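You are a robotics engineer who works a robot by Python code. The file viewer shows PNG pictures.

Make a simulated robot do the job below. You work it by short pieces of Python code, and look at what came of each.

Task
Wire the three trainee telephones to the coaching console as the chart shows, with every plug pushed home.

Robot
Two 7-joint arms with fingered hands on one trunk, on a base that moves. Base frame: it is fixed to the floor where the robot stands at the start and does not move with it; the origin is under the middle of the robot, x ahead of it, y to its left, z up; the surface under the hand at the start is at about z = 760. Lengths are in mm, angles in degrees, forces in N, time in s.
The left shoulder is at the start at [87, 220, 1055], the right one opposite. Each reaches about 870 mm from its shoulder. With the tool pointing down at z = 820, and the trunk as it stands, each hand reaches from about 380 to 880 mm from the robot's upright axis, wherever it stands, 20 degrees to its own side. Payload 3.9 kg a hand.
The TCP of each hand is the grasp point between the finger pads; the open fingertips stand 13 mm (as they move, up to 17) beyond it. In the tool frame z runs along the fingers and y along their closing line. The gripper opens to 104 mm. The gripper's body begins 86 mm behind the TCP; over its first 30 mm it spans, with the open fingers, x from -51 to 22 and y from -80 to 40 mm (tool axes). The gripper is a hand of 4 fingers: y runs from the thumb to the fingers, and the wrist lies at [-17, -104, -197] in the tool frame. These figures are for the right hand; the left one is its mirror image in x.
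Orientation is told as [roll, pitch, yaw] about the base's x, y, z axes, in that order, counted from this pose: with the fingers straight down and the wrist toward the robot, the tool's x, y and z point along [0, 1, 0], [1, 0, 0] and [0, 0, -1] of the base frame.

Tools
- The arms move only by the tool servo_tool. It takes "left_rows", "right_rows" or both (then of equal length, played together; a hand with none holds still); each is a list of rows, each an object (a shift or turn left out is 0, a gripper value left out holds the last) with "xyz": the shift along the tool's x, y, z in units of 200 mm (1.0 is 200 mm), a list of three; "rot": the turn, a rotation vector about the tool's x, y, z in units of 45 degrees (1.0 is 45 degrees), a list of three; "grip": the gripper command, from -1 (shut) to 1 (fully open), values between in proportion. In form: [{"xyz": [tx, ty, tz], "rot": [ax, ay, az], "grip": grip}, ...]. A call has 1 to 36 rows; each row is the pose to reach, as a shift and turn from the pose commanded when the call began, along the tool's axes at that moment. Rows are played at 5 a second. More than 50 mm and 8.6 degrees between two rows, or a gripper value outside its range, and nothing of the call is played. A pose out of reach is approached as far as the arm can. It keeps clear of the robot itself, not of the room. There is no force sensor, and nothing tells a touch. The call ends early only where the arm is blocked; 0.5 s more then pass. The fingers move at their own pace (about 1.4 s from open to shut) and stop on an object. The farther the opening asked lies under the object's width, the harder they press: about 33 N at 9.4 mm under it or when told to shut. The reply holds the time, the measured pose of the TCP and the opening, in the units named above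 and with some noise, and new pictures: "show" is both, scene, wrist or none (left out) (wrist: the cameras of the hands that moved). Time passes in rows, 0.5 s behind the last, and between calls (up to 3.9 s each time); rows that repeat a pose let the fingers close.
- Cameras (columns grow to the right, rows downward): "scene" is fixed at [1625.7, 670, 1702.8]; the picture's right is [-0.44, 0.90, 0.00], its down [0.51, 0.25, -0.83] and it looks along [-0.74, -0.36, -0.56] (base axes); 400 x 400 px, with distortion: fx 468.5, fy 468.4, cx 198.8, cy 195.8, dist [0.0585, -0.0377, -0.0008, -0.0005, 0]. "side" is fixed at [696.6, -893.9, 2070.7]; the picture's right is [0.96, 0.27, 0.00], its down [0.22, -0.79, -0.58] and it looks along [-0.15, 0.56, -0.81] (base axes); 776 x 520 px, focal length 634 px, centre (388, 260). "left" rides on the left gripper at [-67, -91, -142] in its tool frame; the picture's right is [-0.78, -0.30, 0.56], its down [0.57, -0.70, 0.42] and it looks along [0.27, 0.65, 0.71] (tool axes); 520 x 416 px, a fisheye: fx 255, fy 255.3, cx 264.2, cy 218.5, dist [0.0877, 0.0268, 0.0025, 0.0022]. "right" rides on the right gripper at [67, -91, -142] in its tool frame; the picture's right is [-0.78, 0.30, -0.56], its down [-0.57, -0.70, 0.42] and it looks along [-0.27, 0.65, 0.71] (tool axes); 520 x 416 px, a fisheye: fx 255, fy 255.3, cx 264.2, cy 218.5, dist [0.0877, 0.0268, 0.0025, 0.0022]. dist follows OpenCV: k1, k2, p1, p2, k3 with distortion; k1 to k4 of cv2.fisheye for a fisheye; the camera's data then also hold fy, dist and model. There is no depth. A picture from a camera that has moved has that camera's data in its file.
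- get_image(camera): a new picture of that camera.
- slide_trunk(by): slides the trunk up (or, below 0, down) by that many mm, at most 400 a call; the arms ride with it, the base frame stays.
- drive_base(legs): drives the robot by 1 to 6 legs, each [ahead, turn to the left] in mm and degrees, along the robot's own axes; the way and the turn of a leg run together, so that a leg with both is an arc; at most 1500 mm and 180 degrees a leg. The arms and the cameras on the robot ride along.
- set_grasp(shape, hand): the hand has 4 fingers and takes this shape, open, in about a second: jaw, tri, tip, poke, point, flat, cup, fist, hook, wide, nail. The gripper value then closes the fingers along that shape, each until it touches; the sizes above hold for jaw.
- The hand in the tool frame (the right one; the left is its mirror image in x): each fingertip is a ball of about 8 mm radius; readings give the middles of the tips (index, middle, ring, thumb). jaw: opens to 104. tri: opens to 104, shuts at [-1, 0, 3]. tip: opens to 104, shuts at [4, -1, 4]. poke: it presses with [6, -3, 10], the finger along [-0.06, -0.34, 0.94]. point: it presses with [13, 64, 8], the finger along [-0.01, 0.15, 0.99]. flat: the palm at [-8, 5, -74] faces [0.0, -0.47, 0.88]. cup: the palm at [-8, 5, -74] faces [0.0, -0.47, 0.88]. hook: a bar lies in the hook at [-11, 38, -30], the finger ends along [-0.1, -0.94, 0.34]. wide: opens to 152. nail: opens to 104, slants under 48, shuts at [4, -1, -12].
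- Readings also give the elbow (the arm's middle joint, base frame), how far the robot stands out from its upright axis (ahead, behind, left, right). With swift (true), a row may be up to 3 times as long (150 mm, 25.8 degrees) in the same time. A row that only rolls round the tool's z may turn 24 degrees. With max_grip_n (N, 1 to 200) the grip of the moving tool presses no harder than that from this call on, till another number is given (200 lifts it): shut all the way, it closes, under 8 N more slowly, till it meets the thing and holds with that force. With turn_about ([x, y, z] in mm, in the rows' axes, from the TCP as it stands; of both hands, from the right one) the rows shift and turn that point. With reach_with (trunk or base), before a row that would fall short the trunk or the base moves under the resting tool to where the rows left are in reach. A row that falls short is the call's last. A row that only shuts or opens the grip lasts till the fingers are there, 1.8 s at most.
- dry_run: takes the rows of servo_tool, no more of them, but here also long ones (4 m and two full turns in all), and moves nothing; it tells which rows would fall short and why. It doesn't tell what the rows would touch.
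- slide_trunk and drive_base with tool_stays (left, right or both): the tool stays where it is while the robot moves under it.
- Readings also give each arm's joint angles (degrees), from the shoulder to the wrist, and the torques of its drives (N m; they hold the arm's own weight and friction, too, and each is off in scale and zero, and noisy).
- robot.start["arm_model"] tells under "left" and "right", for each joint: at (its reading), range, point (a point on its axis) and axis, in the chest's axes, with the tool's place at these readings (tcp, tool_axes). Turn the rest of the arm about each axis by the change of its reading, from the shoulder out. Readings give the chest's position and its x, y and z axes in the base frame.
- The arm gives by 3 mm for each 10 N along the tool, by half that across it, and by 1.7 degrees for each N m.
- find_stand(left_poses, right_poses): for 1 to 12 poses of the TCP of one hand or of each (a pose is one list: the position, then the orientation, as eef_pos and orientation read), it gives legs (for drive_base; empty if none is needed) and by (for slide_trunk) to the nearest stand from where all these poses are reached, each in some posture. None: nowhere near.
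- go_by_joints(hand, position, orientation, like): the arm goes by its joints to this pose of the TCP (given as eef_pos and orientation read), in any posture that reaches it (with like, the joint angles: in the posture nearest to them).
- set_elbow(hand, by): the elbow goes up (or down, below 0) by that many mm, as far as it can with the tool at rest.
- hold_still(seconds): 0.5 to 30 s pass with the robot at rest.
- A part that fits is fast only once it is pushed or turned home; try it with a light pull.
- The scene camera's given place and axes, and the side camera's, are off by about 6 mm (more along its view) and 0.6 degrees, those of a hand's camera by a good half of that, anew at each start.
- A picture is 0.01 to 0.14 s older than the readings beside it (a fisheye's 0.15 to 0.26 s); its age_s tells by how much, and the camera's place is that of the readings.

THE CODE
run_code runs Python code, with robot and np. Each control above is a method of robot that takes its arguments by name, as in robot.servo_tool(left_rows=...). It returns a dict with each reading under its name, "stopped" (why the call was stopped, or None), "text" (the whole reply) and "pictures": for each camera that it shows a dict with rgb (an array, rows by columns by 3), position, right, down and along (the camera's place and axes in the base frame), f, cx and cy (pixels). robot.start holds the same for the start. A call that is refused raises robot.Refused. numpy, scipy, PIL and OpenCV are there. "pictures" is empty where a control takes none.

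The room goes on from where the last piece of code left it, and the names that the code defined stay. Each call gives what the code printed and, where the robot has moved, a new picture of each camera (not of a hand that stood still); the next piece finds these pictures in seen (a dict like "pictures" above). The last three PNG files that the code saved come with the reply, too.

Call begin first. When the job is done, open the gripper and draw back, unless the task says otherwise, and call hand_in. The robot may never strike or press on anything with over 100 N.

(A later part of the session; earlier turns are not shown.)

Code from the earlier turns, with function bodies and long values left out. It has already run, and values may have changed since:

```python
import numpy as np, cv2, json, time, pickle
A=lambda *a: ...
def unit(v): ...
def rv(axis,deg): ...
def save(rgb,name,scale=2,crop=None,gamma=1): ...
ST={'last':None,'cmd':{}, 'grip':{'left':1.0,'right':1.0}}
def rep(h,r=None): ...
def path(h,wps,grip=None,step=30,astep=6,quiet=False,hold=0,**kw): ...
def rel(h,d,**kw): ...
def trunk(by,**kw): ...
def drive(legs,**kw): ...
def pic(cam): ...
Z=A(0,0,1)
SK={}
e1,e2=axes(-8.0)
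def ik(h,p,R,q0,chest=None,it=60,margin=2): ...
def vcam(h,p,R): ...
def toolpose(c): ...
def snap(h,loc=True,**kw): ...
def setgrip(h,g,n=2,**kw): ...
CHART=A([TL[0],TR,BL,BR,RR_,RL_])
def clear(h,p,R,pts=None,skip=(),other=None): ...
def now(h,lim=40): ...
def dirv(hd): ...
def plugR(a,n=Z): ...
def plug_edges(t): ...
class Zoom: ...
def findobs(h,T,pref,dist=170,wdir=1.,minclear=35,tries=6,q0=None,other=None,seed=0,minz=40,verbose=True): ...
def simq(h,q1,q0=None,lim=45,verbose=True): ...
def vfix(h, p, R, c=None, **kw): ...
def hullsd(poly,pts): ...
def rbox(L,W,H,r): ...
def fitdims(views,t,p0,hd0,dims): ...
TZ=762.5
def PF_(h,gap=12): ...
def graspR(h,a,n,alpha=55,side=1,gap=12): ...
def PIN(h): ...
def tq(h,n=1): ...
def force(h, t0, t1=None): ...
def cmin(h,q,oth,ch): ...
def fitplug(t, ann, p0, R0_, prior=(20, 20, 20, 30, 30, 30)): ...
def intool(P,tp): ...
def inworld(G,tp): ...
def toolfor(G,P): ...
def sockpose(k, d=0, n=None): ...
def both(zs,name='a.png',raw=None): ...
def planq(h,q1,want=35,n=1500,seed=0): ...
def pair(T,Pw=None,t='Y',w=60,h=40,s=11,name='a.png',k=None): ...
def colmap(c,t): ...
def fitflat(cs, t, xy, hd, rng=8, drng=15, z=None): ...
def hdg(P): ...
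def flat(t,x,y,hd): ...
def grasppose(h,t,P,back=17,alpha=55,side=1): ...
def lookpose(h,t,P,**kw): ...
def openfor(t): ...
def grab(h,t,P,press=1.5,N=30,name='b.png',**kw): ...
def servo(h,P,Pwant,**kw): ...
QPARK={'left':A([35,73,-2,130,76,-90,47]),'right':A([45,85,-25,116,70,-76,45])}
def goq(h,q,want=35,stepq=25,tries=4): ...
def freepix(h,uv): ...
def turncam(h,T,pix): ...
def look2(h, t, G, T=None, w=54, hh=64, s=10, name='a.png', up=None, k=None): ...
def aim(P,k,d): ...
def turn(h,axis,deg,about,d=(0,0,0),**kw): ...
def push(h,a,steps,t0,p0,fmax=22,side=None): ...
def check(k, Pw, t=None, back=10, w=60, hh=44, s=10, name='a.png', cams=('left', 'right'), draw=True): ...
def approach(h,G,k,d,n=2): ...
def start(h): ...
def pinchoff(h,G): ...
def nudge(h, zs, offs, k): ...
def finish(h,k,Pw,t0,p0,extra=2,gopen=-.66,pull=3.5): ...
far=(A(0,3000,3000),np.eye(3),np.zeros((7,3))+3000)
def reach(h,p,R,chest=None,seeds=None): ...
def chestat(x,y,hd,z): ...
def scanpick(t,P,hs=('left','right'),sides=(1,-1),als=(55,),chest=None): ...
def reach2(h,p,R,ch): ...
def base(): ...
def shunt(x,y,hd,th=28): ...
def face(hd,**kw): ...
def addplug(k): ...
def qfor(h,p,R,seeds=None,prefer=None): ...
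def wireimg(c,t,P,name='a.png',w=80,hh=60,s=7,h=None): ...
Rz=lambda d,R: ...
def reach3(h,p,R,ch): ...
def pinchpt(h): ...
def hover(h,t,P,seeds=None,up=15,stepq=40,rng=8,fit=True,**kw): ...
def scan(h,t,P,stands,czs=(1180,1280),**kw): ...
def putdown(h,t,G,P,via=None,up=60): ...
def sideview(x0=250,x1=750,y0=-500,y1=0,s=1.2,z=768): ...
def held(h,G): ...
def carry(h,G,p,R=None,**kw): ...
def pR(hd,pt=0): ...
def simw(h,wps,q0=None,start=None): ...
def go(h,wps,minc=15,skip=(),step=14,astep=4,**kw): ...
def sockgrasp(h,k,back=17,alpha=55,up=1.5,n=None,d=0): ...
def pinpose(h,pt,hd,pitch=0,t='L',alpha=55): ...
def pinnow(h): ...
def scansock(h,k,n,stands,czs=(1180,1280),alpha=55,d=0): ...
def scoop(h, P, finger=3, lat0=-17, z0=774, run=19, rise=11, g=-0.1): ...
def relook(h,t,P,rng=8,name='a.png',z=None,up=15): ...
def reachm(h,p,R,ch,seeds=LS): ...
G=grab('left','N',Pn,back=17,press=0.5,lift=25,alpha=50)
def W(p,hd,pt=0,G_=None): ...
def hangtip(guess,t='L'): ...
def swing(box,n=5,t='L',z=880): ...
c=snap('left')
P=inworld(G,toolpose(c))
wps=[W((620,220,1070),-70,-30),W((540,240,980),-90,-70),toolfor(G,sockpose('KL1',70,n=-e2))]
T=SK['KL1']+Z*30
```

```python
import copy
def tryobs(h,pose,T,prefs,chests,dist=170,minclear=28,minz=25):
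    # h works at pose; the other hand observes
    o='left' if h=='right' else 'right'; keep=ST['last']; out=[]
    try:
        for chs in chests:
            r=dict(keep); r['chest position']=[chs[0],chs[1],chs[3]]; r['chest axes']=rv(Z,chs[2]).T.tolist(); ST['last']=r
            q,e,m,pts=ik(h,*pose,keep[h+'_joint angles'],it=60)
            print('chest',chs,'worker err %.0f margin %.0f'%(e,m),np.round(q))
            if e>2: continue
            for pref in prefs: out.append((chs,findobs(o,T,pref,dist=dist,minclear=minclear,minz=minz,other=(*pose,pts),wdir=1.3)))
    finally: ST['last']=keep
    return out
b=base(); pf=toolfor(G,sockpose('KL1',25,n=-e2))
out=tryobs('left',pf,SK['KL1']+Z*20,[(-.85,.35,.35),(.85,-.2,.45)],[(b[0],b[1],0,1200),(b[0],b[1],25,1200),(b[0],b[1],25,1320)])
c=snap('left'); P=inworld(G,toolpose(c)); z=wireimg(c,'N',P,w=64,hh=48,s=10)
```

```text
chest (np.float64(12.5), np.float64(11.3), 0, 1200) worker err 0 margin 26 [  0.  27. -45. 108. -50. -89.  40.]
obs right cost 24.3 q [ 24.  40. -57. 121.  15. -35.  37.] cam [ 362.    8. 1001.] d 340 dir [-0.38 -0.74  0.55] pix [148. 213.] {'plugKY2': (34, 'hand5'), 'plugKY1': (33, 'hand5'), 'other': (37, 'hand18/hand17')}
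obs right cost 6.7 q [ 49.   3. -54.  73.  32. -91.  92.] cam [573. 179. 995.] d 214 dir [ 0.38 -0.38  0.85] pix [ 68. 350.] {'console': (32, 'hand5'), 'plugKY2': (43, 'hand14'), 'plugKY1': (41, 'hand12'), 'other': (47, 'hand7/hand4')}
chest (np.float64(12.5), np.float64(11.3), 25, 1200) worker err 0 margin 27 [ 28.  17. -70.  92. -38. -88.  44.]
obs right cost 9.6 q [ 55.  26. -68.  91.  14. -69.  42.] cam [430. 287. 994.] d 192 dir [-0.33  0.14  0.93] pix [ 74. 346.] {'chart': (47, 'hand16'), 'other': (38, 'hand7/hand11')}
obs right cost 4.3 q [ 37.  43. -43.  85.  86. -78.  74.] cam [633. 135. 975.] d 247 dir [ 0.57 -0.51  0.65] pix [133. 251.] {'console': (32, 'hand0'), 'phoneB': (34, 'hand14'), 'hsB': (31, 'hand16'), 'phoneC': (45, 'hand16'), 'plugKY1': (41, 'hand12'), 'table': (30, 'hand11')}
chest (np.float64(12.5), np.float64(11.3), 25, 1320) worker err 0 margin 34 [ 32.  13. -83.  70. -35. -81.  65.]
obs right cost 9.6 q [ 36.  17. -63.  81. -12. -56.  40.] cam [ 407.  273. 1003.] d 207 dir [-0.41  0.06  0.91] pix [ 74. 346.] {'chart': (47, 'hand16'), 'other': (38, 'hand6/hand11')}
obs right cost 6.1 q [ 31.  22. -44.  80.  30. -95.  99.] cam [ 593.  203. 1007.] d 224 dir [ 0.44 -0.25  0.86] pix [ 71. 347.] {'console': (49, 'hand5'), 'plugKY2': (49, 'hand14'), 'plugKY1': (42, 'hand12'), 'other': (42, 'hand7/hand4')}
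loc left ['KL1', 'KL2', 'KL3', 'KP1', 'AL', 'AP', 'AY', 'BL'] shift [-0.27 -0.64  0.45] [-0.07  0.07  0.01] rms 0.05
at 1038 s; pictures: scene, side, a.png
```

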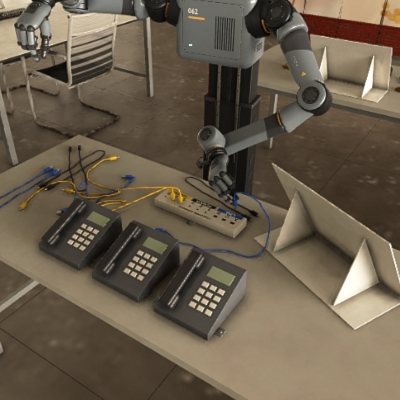

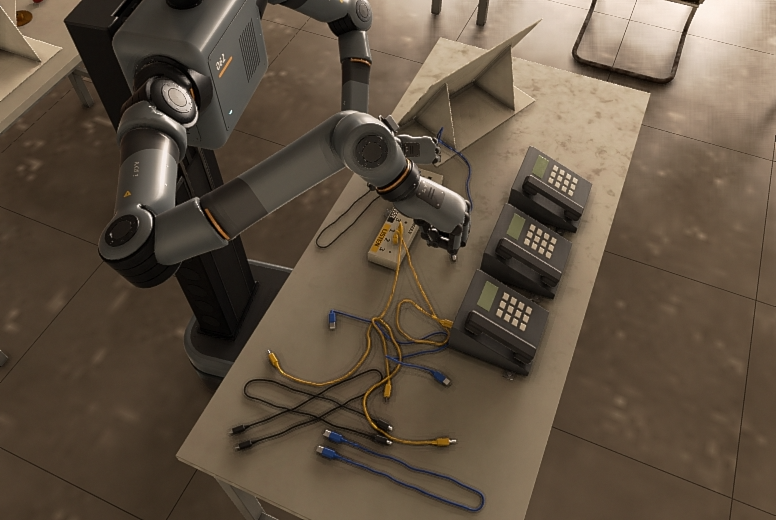

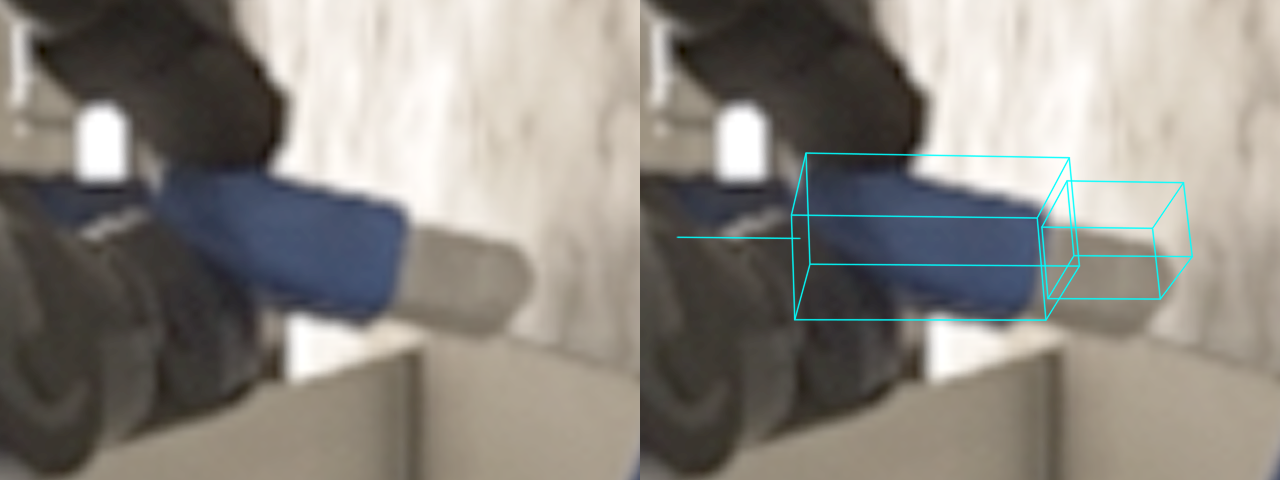

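```python
go('left',[toolfor(G,sockpose('KL1',40,n=-e2))],step=8,quiet=True)
face(24,tool_stays='left'); trunk(-110,tool_stays='left'); now('left',60); now('right',60)
q=findobs('right',SK['KL1']+Z*22,(.85,-.2,.45),dist=170,minclear=28,minz=25,wdir=1.3,q0=[37,43,-43,85,86,-78,74])
goq('right',q,want=30,stepq=25)
zo,zw,P,tp=look2('left','N',G)
```

```text
sim left err 0 margin 17 [ 29.  41. -86.  94. -22. -98.  78.] {}
base [10.0, 13.2, 24.1] None
trunk [12.9, 10.7, 1216.5] None
left clear {'console': (47, 'hand5'), 'plugKY2': (39, 'hand18'), 'plugKY1': (39, 'hand18')}
right clear {}
obs right cost 2.5 q [ 37.  33. -44.  83.  65. -69.  93.] cam [633. 185. 981.] d 229 dir [ 0.61 -0.33  0.72] pix [194. 346.] {'console': (33, 'hand5'), 'phoneB': (35, 'hand14'), 'hsB': (43, 'hand17'), 'table': (30, 'hand11'), 'other': (38, 'hand6/hand2')}
goq vias 1 clear 14
right t 1049.4 pos [572.4 213.6 812.9] rpy [31.7 51.2 -7.6] gap 15.2 err [ 0.03  0.71 -1.2 ] [ 0.12  0.32 -0.04] 
   q [ 37.4  33.1 -44.7  83.   65.9 -68.3  92.6] elbow [ 400.4 -188.8 1033.9] stopped None
right clear {'table': (29, 'hand11')}
loc left ['KL1', 'KL2', 'KL3', 'KP1', 'KP2', 'AL'] shift [ 0.06 -0.09  0.56] [-0.01  0.05  0.03] rms 0.08
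loc right ['KL1', 'KL2', 'KL3', 'KP1', 'KP2', 'KP3', 'AY', 'BL', 'BP'] shift [-1.11  0.5   0.5 ] [ 0.11 -0.18  0.08] rms 0.08
pred right {'tip': [269.0, 447.0], 'base': [269.0, 364.0], 'rear': [270.0, 160.0], 'boot': [270.0, 72.0]}
pred left {'tip': [270.0, 492.0], 'base': [270.0, 378.0], 'rear': [269.0, 119.0], 'boot': [269.0, 16.0]}
at 1050 s; pictures: scene, right, left, side, a.png
```

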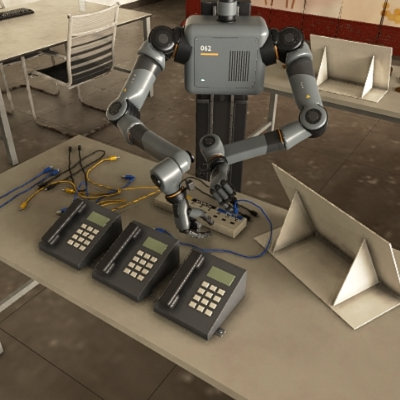

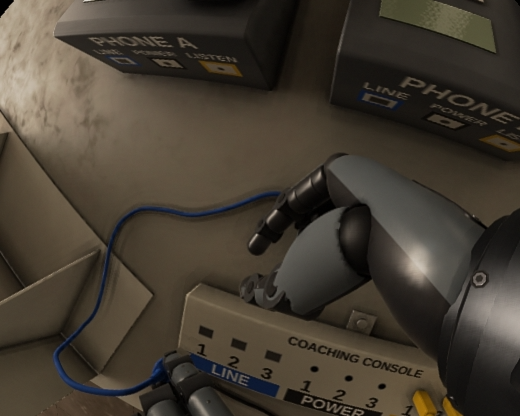

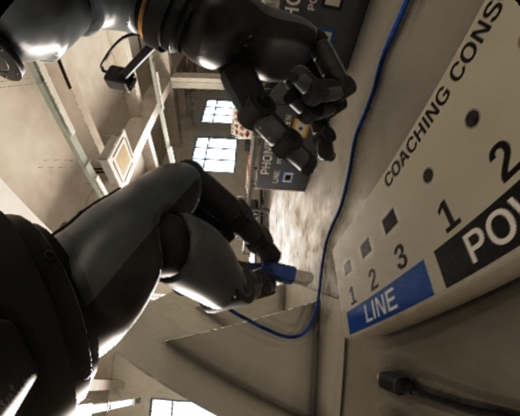

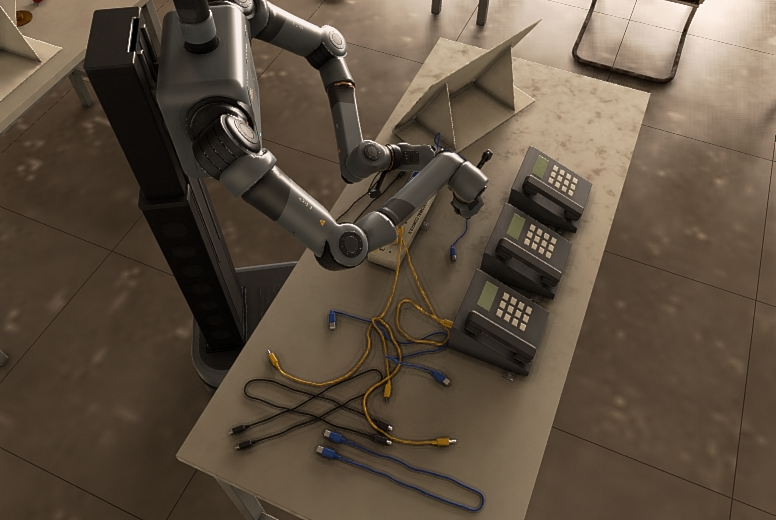

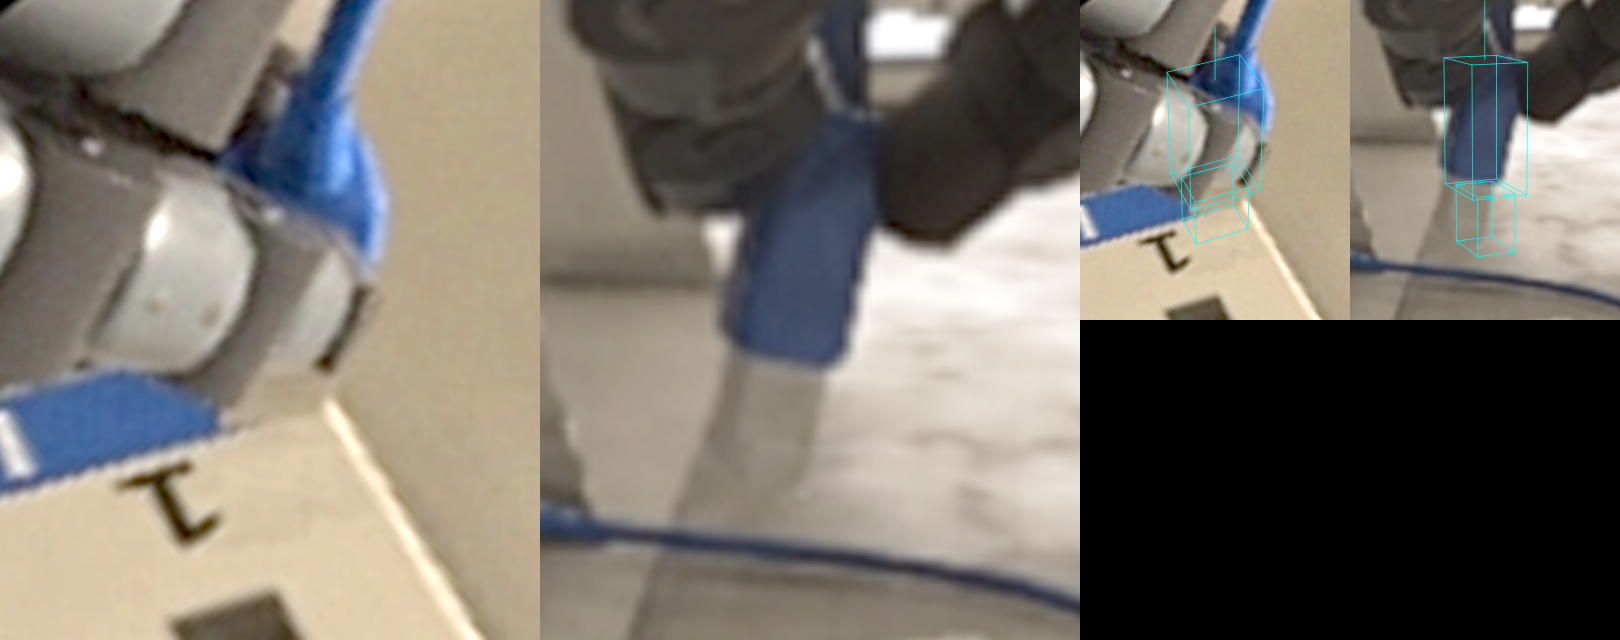

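```python
rel('right',(0,-10,60),quiet=True); goq('right',QPARK['right'],stepq=35)
def pRr(hd,pt,roll): R=pR(hd,pt); return rv(R[:,0],roll)@R
for roll in (-60,60):
    print(roll,pRr(-98,-25,roll)[:,2])
for pos in ((570,120,785),(580,60,785)):
  for pt,roll in ((-25,-60),(-35,-65),(-45,-75)):
    pp,Rp=toolfor(G,(A(pos),pRr(-98,pt,roll))); print(pos,pt,roll,{k:v for k,v in clear('left',pp,Rp,other=far).items() if v[0]<40})
    for hd,cz in ((24,1216),(-10,1250),(-30,1300)): print('    ',hd,cz,reach3('left',pp,Rp,chestat(10,13,hd,cz)))
```

```text
goq vias 0 clear 12
right t 1054.9 pos [ 691.4  -40.6 1168.3] rpy [-0.6 -4.  21.5] gap 15.2 err [-0.22  0.57 -1.2 ] [-0.22 -0.3  -0.14] 
   q [ 43.6  83.8 -23.2 116.2  68.7 -77.1  44.8] elbow [ 388.1 -360.5 1230. ] stopped None
right clear {}
-60 [ 0.83 -0.33  0.45]
60 [-0.89 -0.09  0.45]
(570, 120, 785) -25 -60 {'phoneA': (30, 'hand14'), 'phoneB': (30, 'hand14'), 'hsB': (13, 'hand18'), 'table': (16, 'hand2')}
     24 1216 [(-1, None), (-1, None)]
     -10 1250 [(16, [40, 35, -45, 68, 60, -98, 79]), (13, [66, 43, -98, 46, -73, 75, -119])]
     -30 1300 [(19, [13, 50, -26, 80, 60, -92, 81]), (13, [43, 70, -81, 83, 95, -65, 87])]
(570, 120, 785) -35 -65 {'phoneA': (31, 'hand14'), 'phoneB': (23, 'hand15'), 'hsB': (-1, 'hand18'), 'table': (22, 'hand2')}
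     24 1216 [(-1, None), (-1, None)]
     -10 1250 [(20, [57, 38, -75, 64, 81, -93, 90]), (26, [68, 36, -100, 39, -77, 84, -113])]
     -30 1300 [(16, [19, 50, -34, 76, 60, -98, 89]), (17, [55, 63, -100, 55, -72, 71, -109])]
(570, 120, 785) -45 -75 {'phoneA': (39, 'hand14'), 'phoneB': (11, 'hand15'), 'hsB': (-27, 'hand18'), 'table': (26, 'hand2')}
     24 1216 [(-1, None), (-1, None)]
     -10 1250 [(14, [63, 26, -83, 43, 87, -101, 91]), (14, [64, 26, -84, 43, 88, -100, 91])]
     -30 1300 [(20, [41, 54, -69, 66, 85, -95, 99]), (32, [58, 53, -110, 42, -65, 82, -104])]
(580, 60, 785) -25 -60 {'phoneB': (12, 'hand14'), 'hsB': (13, 'hand16'), 'table': (16, 'hand2')}
     24 1216 [(-1, None), (-1, None)]
     -10 1250 [(26, [55, 34, -67, 62, 78, -88, 85]), (32, [67, 33, -96, 37, -73, 78, -117])]
     -30 1300 [(21, [20, 44, -30, 75, 58, -93, 84]), (19, [54, 61, -98, 55, -67, 64, -114])]
(580, 60, 785) -35 -65 {'phoneB': (8, 'hand14'), 'hsB': (-1, 'hand18'), 'phoneC': (38, 'hand18'), 'table': (22, 'hand2')}
     24 1216 [(-1, None), (-1, None)]
     -10 1250 [(20, [61, 27, -74, 52, 80, -94, 90]), (25, [65, 28, -84, 52, 89, -90, 90])]
     -30 1300 [(24, [35, 52, -56, 72, 74, -91, 96]), (30, [57, 54, -99, 49, -71, 74, -106])]
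(580, 60, 785) -45 -75 {'phoneB': (2, 'hand14'), 'hsB': (-4, 'hand18'), 'phoneC': (12, 'hand18'), 'table': (26, 'hand2')}
     24 1216 [(-1, None), (-1, None)]
     -10 1250 [(-1, None), (-1, None)]
     -30 1300 [(18, [47, 45, -71, 56, 85, -96, 100]), (28, [60, 42, -112, 31, -61, 86, -104])]
at 1055 s; pictures: scene, right, side
```

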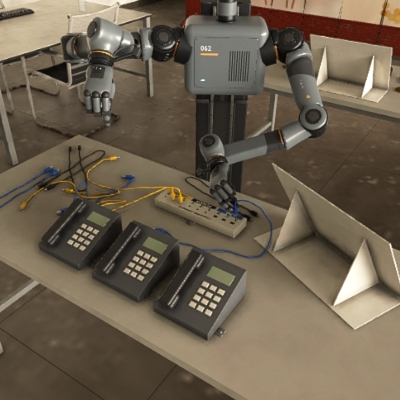

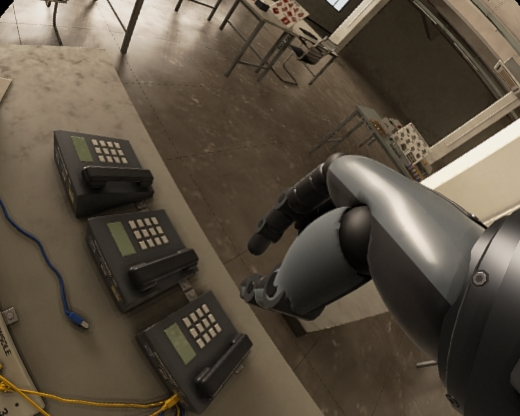

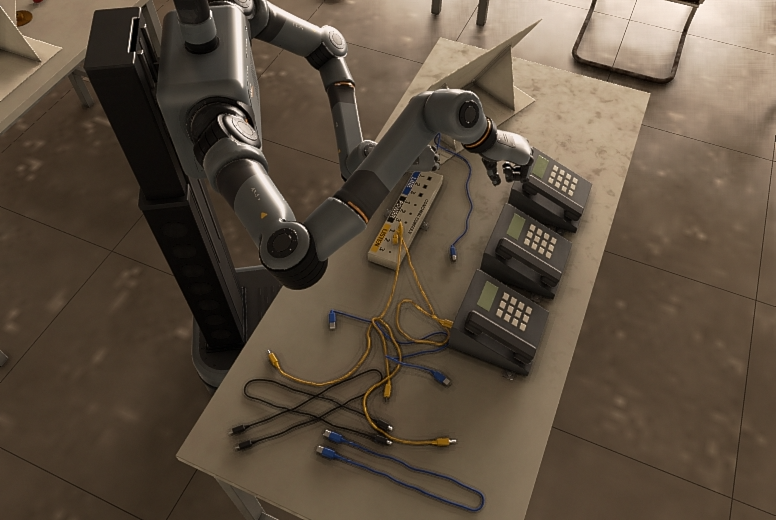

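```python
go('left',[W((520,230,930),-98,-80)],step=10,quiet=True)
face(-18,tool_stays='left'); trunk(60,tool_stays='left')
# the plug's true pose in the hand: yawed about 15 deg toward the thumb
Pd=(A(572,80,770),plugR(dirv(-88))); pp,Rp=toolfor(G,Pd)
wps=[W((560,190,930),-95,-45),W((570,120,870),-90,-10),(pp+A(0,0,12),Rp)]
print(simw('left',wps))
```

```text
sim left err 0 margin 16 [ 45.  20. -69. 104. -14. -99.  46.] {'plugKY2': (31, 'hand18'), 'plugKY1': (31, 'hand18')}
base [10.8, 12.6, -17.2] None
trunk [12.5, 11.8, 1276.3] None
(array([-10.04,  43.55, -30.09, 100.94,   7.21, -28.83,  97.3 ]), np.float64(4.1030087601631253e-13), 10.637868973641076, {'chart': (54, 'fore'), 'console': (20, 'hand7'), 'phoneA': (81, 'hand2'), 'hsA': (95, 'hand2'), 'phoneB': (77, 'hand2'), 'hsB': (91, 'hand2'), 'phoneC': (116, 'hand0'), 'hsC': (203, 'hand18'), 'plugKY2': (66, 'hand5'), 'plugCY': (193, 'hand18'), 'plugKY1': (34, 'hand5'), 'table': (20, 'hand11'), 'other': (329, 'upper/upper')})
at 1066 s; pictures: scene, right, left, side
```

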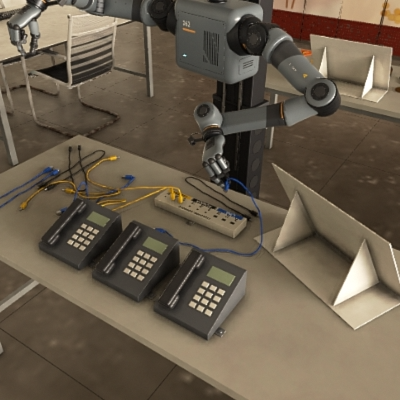

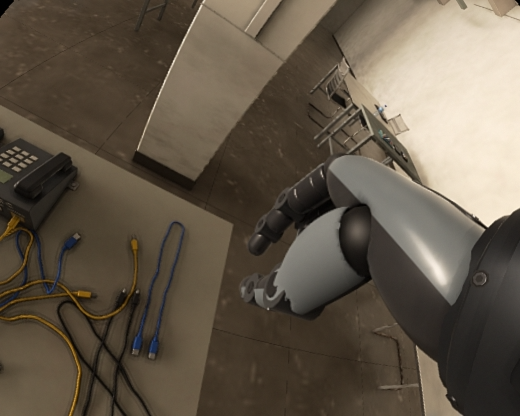

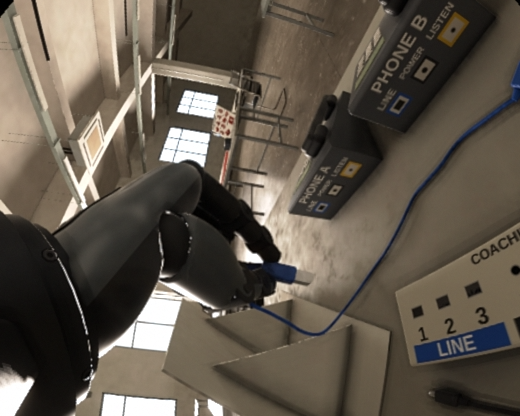

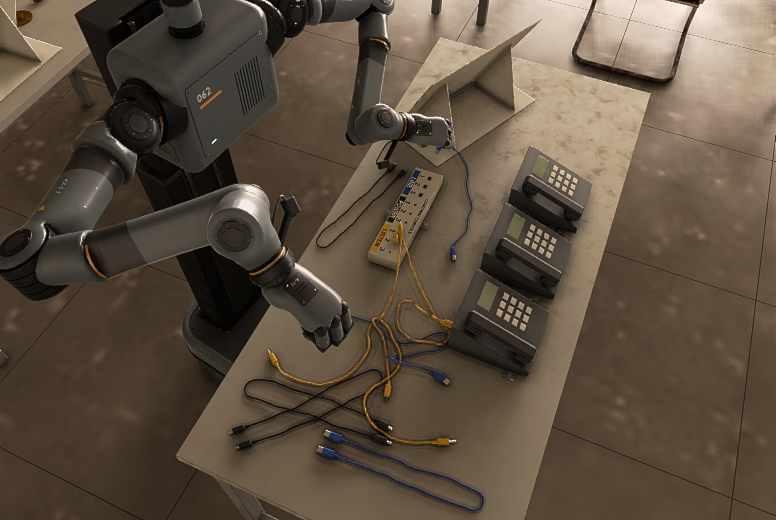

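```python
go('left',wps,step=10,quiet=True)
vfix('left',pp+A(0,0,3.5),Rp,step=3); setgrip('left',-.54,n=4)
rel('left',(0,0,25),step=8,quiet=True); go('left',[(pp+A(10,15,70),Rp)],quiet=True)
c=snap('left'); z=Zoom(c,A(595,70,770),w=140,h=110,s=8,up=(1,0,0)); save(z.im,'a.png',1)
```

```text
sim left err 0 margin 11 [-10.  44. -30. 101.   7. -29.  97.] {'console': (20, 'hand7'), 'plugKY1': (34, 'hand5'), 'table': (20, 'hand11')}
vfix d [  0.9    1.48 -10.39] [-0.32  0.06 -0.  ]
sim left err 0 margin 34 [ -8.  58. -32. 110.  11. -31. 107.] {}
loc left ['KL2', 'KL3', 'AL', 'AP', 'AY', 'BL', 'BP', 'BY', 'CL', 'CP'] shift [-0.9  -0.65  0.57] [0.12 0.07 0.  ] rms 0.13
at 1079 s; pictures: scene, left, side, a.png
```

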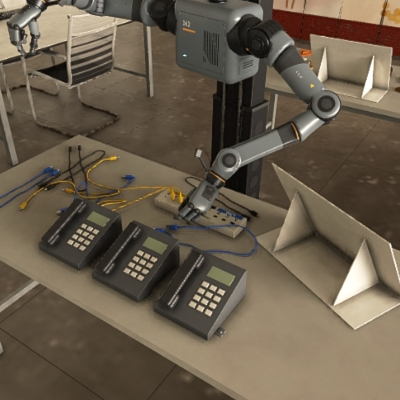

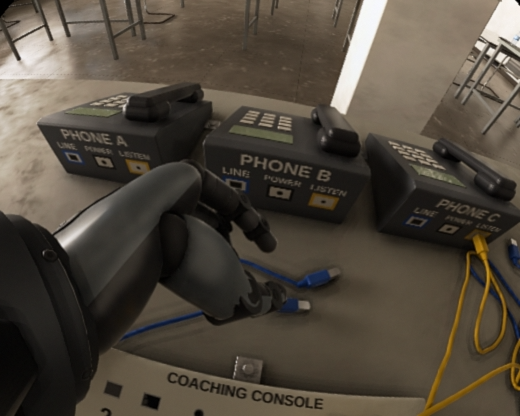

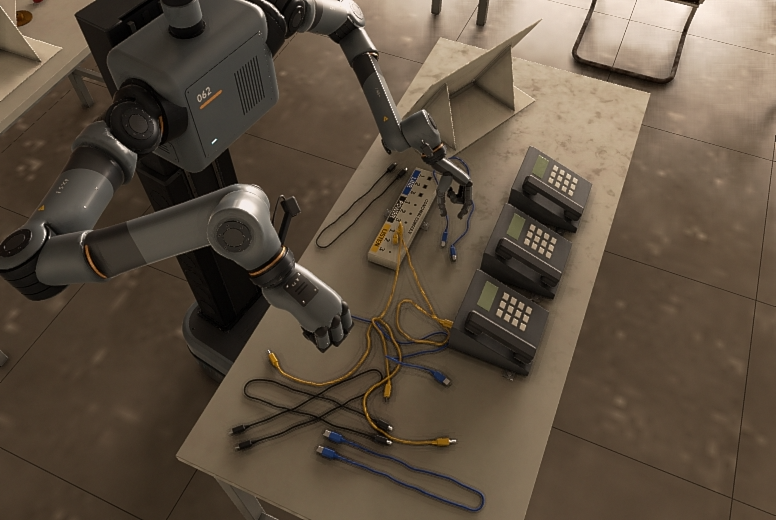

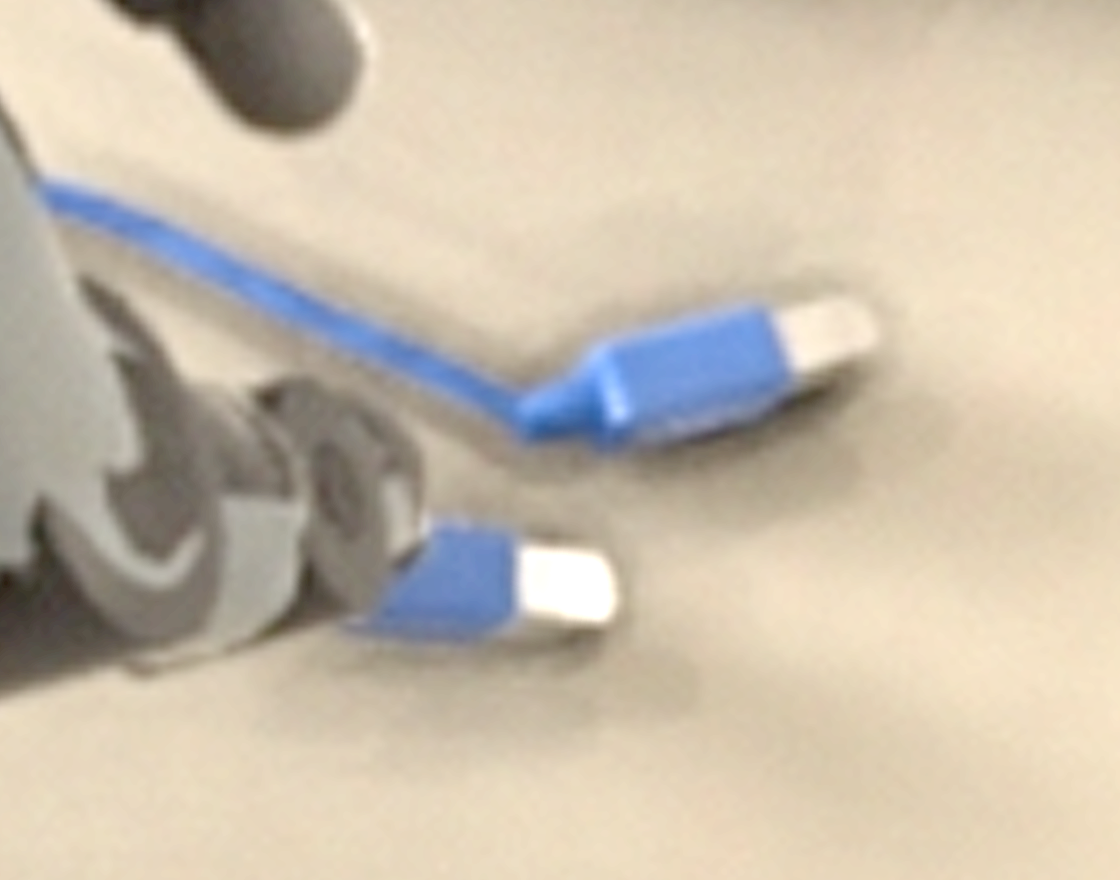

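```python
def scoop2(h,P,finger=0,g=-.54,end=13,back=12,z0=774.5):
    r=setgrip(h,g,n=3); tips=A(r[h+'_fingertips']); p,R=grasppose(h,'L',P)
    a=P[1][:,0]; u=R@(tips[0]-tips[3]); u=u-a*(u@a); u[2]=0; u=unit(u)*(1 if finger==3 else -1)
    s=P[0]-a*back; s[2]=z0; p=s-R@tips[finger]
    print({k:v for k,v in clear(h,p+u*end+Z*9,R).items() if v[0]<25})
    vfix(h,p+A(0,0,25)-u*18,R,step=12); vfix(h,p-u*18,R,step=5); o=ST['cmd'][h][0]+u*18; t0=tq(h)
    path(h,[(o+u*l+Z*dz,None) for l,dz in ((-13,0),(-9,4),(-5,7),(1,9),(6,9.5),(end,8))],step=1.5,quiet=True,hold=1); print('F',force(h,t0))
    c=pic(h); z=Zoom(c,s+u*10,w=70,h=52,s=8); save(z.im,'b.png',1)
    rel(h,(0,0,25),step=6,quiet=True)
    return u
Pq,c=relook('left','L',flat('L',575,84,-92),z=770,up=10)
u=scoop2('left',Pq)
Pq,c=relook('left','L',(Pq[0]+u*13,Pq[1]),rng=10,up=10)
```

```text
loc left ['KL1', 'AL', 'AP', 'AY', 'BL', 'BP', 'BY', 'CL', 'CP'] shift [-1.83  0.18  0.48] [-0.03 -0.14 -0.02] rms 0.13
flat fit [576.02  76.21 -93.08] score 0.81
{'console': (6, 'hand6'), 'plugKY1': (20, 'hand5')}
vfix d [ -1.51 -52.88 -17.36] [ 0.06  0.01 -1.31]
vfix d [  1.34   0.44 -25.02] [-0.    0.01  0.18]
F [ 3.79 -2.16 -2.75]
loc left ['KL2', 'KL3', 'KP1', 'KP2', 'KP3', 'AL', 'AP', 'AY', 'BL', 'BP', 'BY', 'CL', 'CP'] shift [-1.18 -1.68  0.34] [0.05 0.01 0.03] rms 0.18
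flat fit [561.54  77.19 -91.26] score 0.79
at 1095 s; pictures: scene, left, side, b.png, a.png
```

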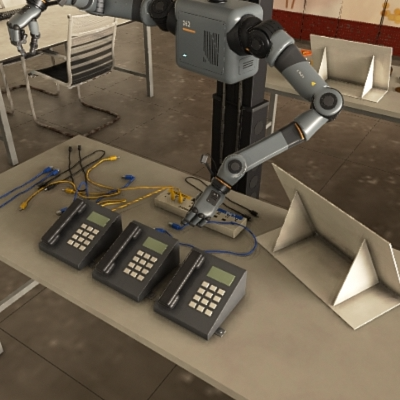

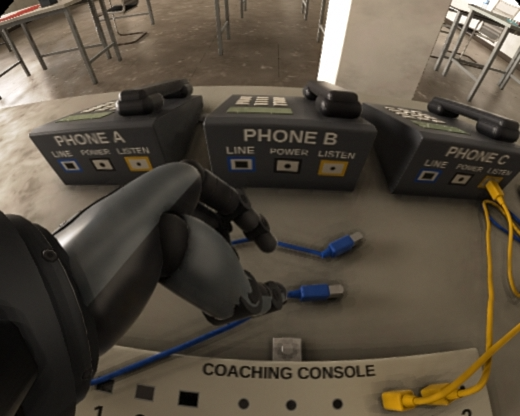

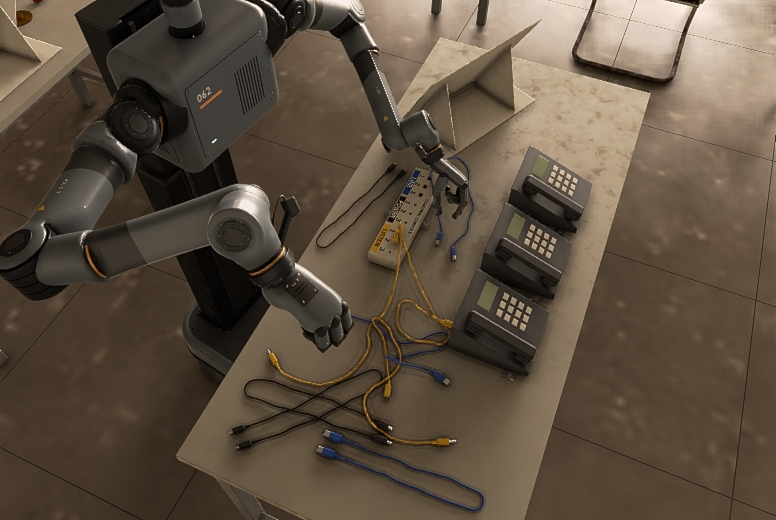

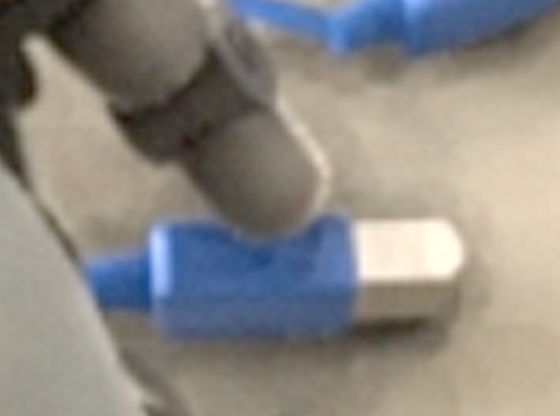

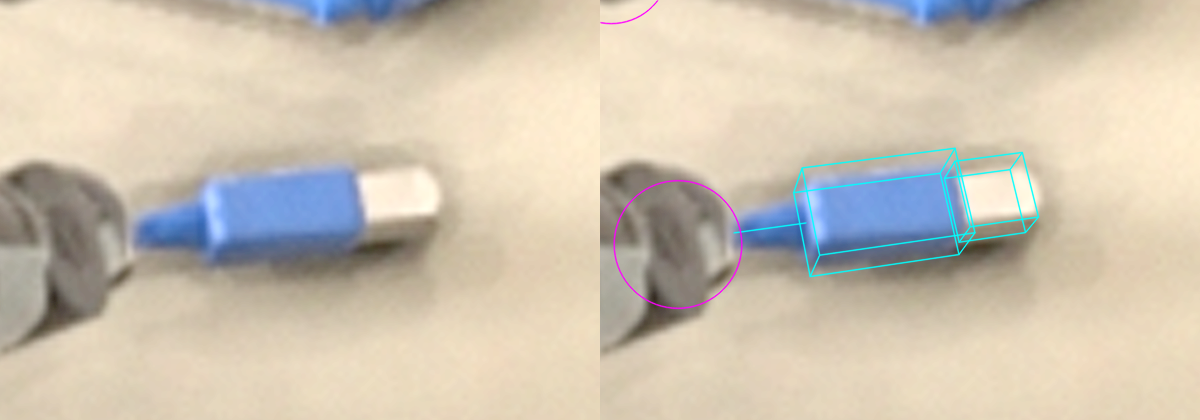

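```python
Pn,sc=fitflat([c],'L',Pq[0],hdg(Pq),rng=3,z=770); Pn=(Pn[0]+Pn[1][:,0]*1.5,Pn[1])
Gq=intool(Pn,grasppose('left','N',Pn,back=14)); b=base()
print({k:v for k,v in clear('left',*grasppose('left','N',Pn,back=14)).items() if v[0]<40})
for pos,hd,pt,roll in (((580,150,850),-50,-10,-95),((580,150,785),-50,-25,-62),((585,150,785),-35,-25,-65),((585,150,782),-35,-35,-70)):
    pp,Rp=toolfor(Gq,(A(pos),pRr(hd,pt,roll))); print(pos,hd,pt,roll,{k:v for k,v in clear('left',pp,Rp,other=far).items() if v[0]<45})
    for bh in (-17,-35): print('    ',bh,reach3('left',pp,Rp,chestat(b[0],b[1],bh,1276)))
```

```text
flat fit [561.04  77.69 -91.19] score 0.78
{'console': (9, 'hand7'), 'plugKY1': (24, 'hand5'), 'table': (13, 'hand11')}
(580, 150, 850) -50 -10 -95 {'console': (29, 'hand9'), 'phoneA': (27, 'hand18'), 'hsA': (-1, 'hand18')}
     -17 [(-1, None), (2, [65, 12, 131, 60, 102, 112, -144])]
     -35 [(-1, None), (4, [26, 82, -92, 59, -8, 79, -119])]
(580, 150, 785) -50 -25 -62 {'console': (20, 'hand11'), 'phoneA': (41, 'hand18'), 'hsA': (20, 'hand18'), 'phoneB': (41, 'hand18'), 'table': (13, 'hand2')}
     -17 [(8, [19, 42, -23, 79, 64, -96, 116]), (10, [46, -13, 84, 78, 129, 103, -135])]
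     -35 [(3, [-9, 53, -3, 91, 72, -91, 117]), (13, [49, -3, 108, 91, 123, 101, -149])]
(585, 150, 785) -35 -25 -65 {'console': (9, 'hand11'), 'phoneA': (35, 'hand18'), 'hsA': (13, 'hand18'), 'phoneB': (35, 'hand18'), 'table': (11, 'hand2')}
     -17 [(2, [13, 39, -15, 81, 64, -96, 128]), (9, [53, -14, 97, 82, 127, 102, -127])]
     -35 [(3, [-13, 48, 4, 92, 72, -91, 129]), (15, [55, 0, 119, 93, 121, 100, -141])]
(585, 150, 782) -35 -35 -70 {'console': (12, 'hand11'), 'phoneA': (15, 'hand18'), 'hsA': (-7, 'hand18'), 'phoneB': (21, 'hand18'), 'table': (13, 'hand2')}
     -17 [(4, [22, 40, -22, 70, 72, -101, 132]), (11, [58, -7, 103, 71, 114, 104, -119])]
     -35 [(0, [-5, 55, -5, 83, 84, -94, 134]), (14, [58, 7, 122, 84, 107, 101, -132])]
at 1095 s; pictures: none, as the robot has not moved
```

```python
def pencil(h,P,finger=3,g=-.54,press=1.5,back=12,name='b.png'):
    r=setgrip(h,g,n=3); tips=A(r[h+'_fingertips']); p,R=grasppose(h,'L',P)
    a=P[1][:,0]; u=R@(tips[0]-tips[3]); u=u-a*(u@a); u[2]=0; u=unit(u)*(1 if finger==3 else -1)
    s=P[0]-a*back; s[2]=TZ; p=s-R@tips[finger]
    vfix(h,p+Z*42-u*2.25,R,step=12); vfix(h,p+Z*27-u*2.25,R,step=5); o=ST['cmd'][h][0]+u*2.25-Z*27; t0=tq(h,2); zs=[]
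    for seg in ([(-2.25,23)],[(1.6,24.4),(8.7,25.3)],[(16,23.8),(21,20.5),(23.4,19)]):
        path(h,[(o+u*l+Z*(dz-press),None) for l,dz in seg],step=1.3,quiet=True,hold=1); print('F',force(h,t0))
        c=pic(h); zs.append(Zoom(c,s+u*8+Z*8,w=70,h=52,s=8))
    rel(h,(0,0,25),step=5,quiet=True); both(zs,name)
    return u
u=pencil('left',Pn)
Pq,c=relook('left','L',(Pn[0]+u*13,Pn[1]),rng=10,up=10)
```

```text
vfix d [ 13.05 -40.05 -13.57] [0.05 0.02 2.12]
vfix d [  1.17  -0.58 -16.39] [ 0.06 -0.08 -0.14]
F [0.7  0.86 2.95]
F [ 0.89 -0.96  1.48]
F [-2.07  0.81  0.68]
loc left ['KL2', 'AL', 'AP', 'AY', 'BL', 'BP', 'BY', 'CL', 'CP'] shift [-0.57 -1.39  0.69] [ 0.06  0.   -0.03] rms 0.10
flat fit [570.01  78.53 -89.45] score 0.85
at 1110 s; pictures: scene, left, side, b.png, a.png
```

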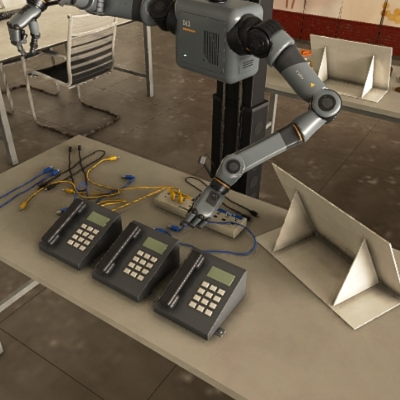

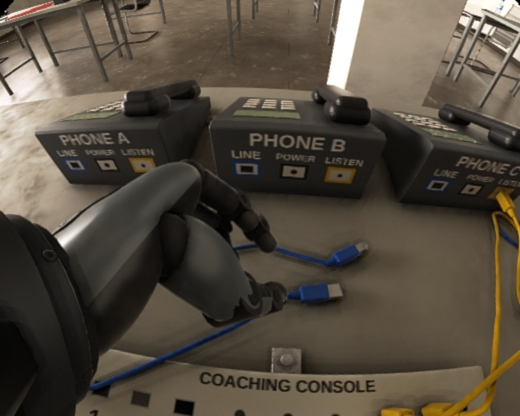

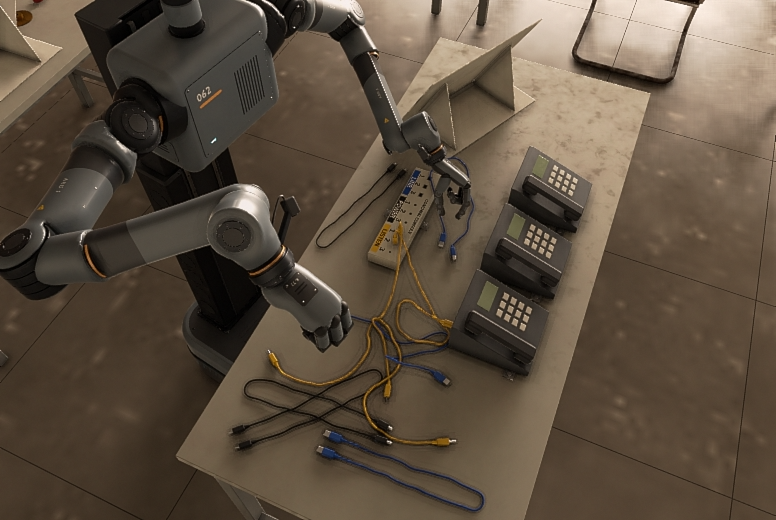

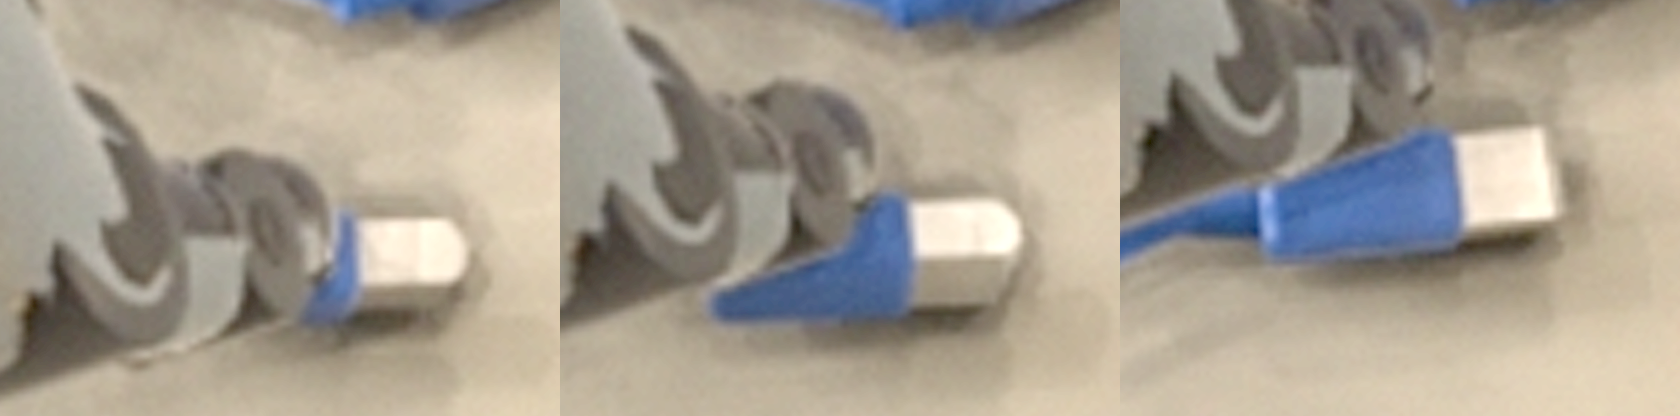

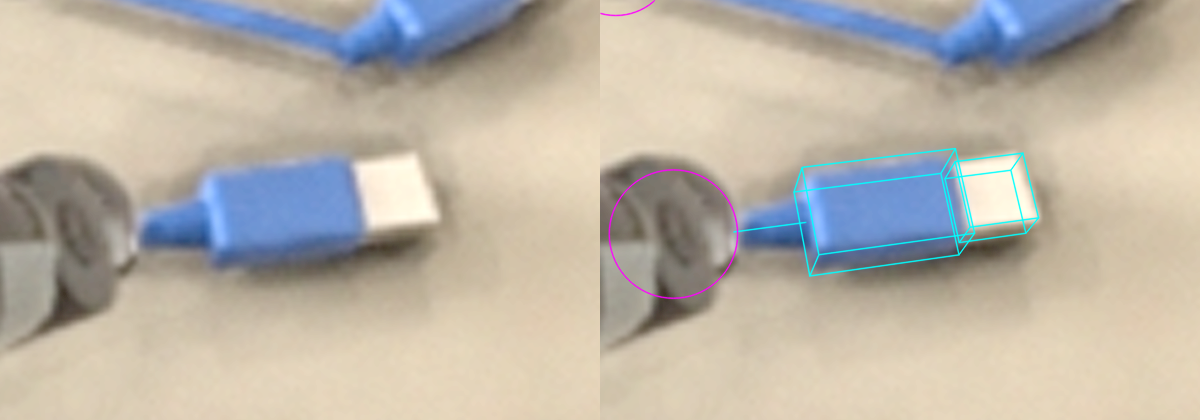

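```python
PqB1=Pq
Pp,sc=fitflat([c],'L',(614,42),-66,rng=8,z=770)
Pp,c=relook('left','L',Pp,z=770,up=10,name='c.png'); Pp=(Pp[0]+Pp[1][:,0]*1,Pp[1])
u=pencil('left',Pp,finger=0)
Pp,c=relook('left','L',(Pp[0]+u*10,Pp[1]),rng=10,up=10)
```

```text
flat fit [608.8   41.97 -71.79] score 0.80
loc left ['KP1', 'AL', 'AP', 'AY', 'BL', 'BP', 'BY', 'CL', 'CP'] shift [-0.83 -1.81  0.37] [ 0.12 -0.02  0.03] rms 0.13
flat fit [608.59  41.76 -72.58] score 0.82
vfix d [ -0.27 -49.23 -12.54] [-0.03 -0.07 -0.83]
vfix d [ -0.67   0.65 -15.16] [-0.07 -0.05  0.13]
F [ 1.68 -0.24  0.73]
F [ 2.44 -0.63 -1.64]
F [ 5.73 -1.78 -3.81]
loc left ['KP1', 'AL', 'AP', 'AY', 'BL', 'BP', 'BY', 'CL', 'CP'] shift [-1.32 -1.39  0.25] [0.04 0.03 0.04] rms 0.14
flat fit [609.32  41.57 -72.47] score 0.84
at 1128 s; pictures: scene, left, side, c.png, b.png, a.png
```

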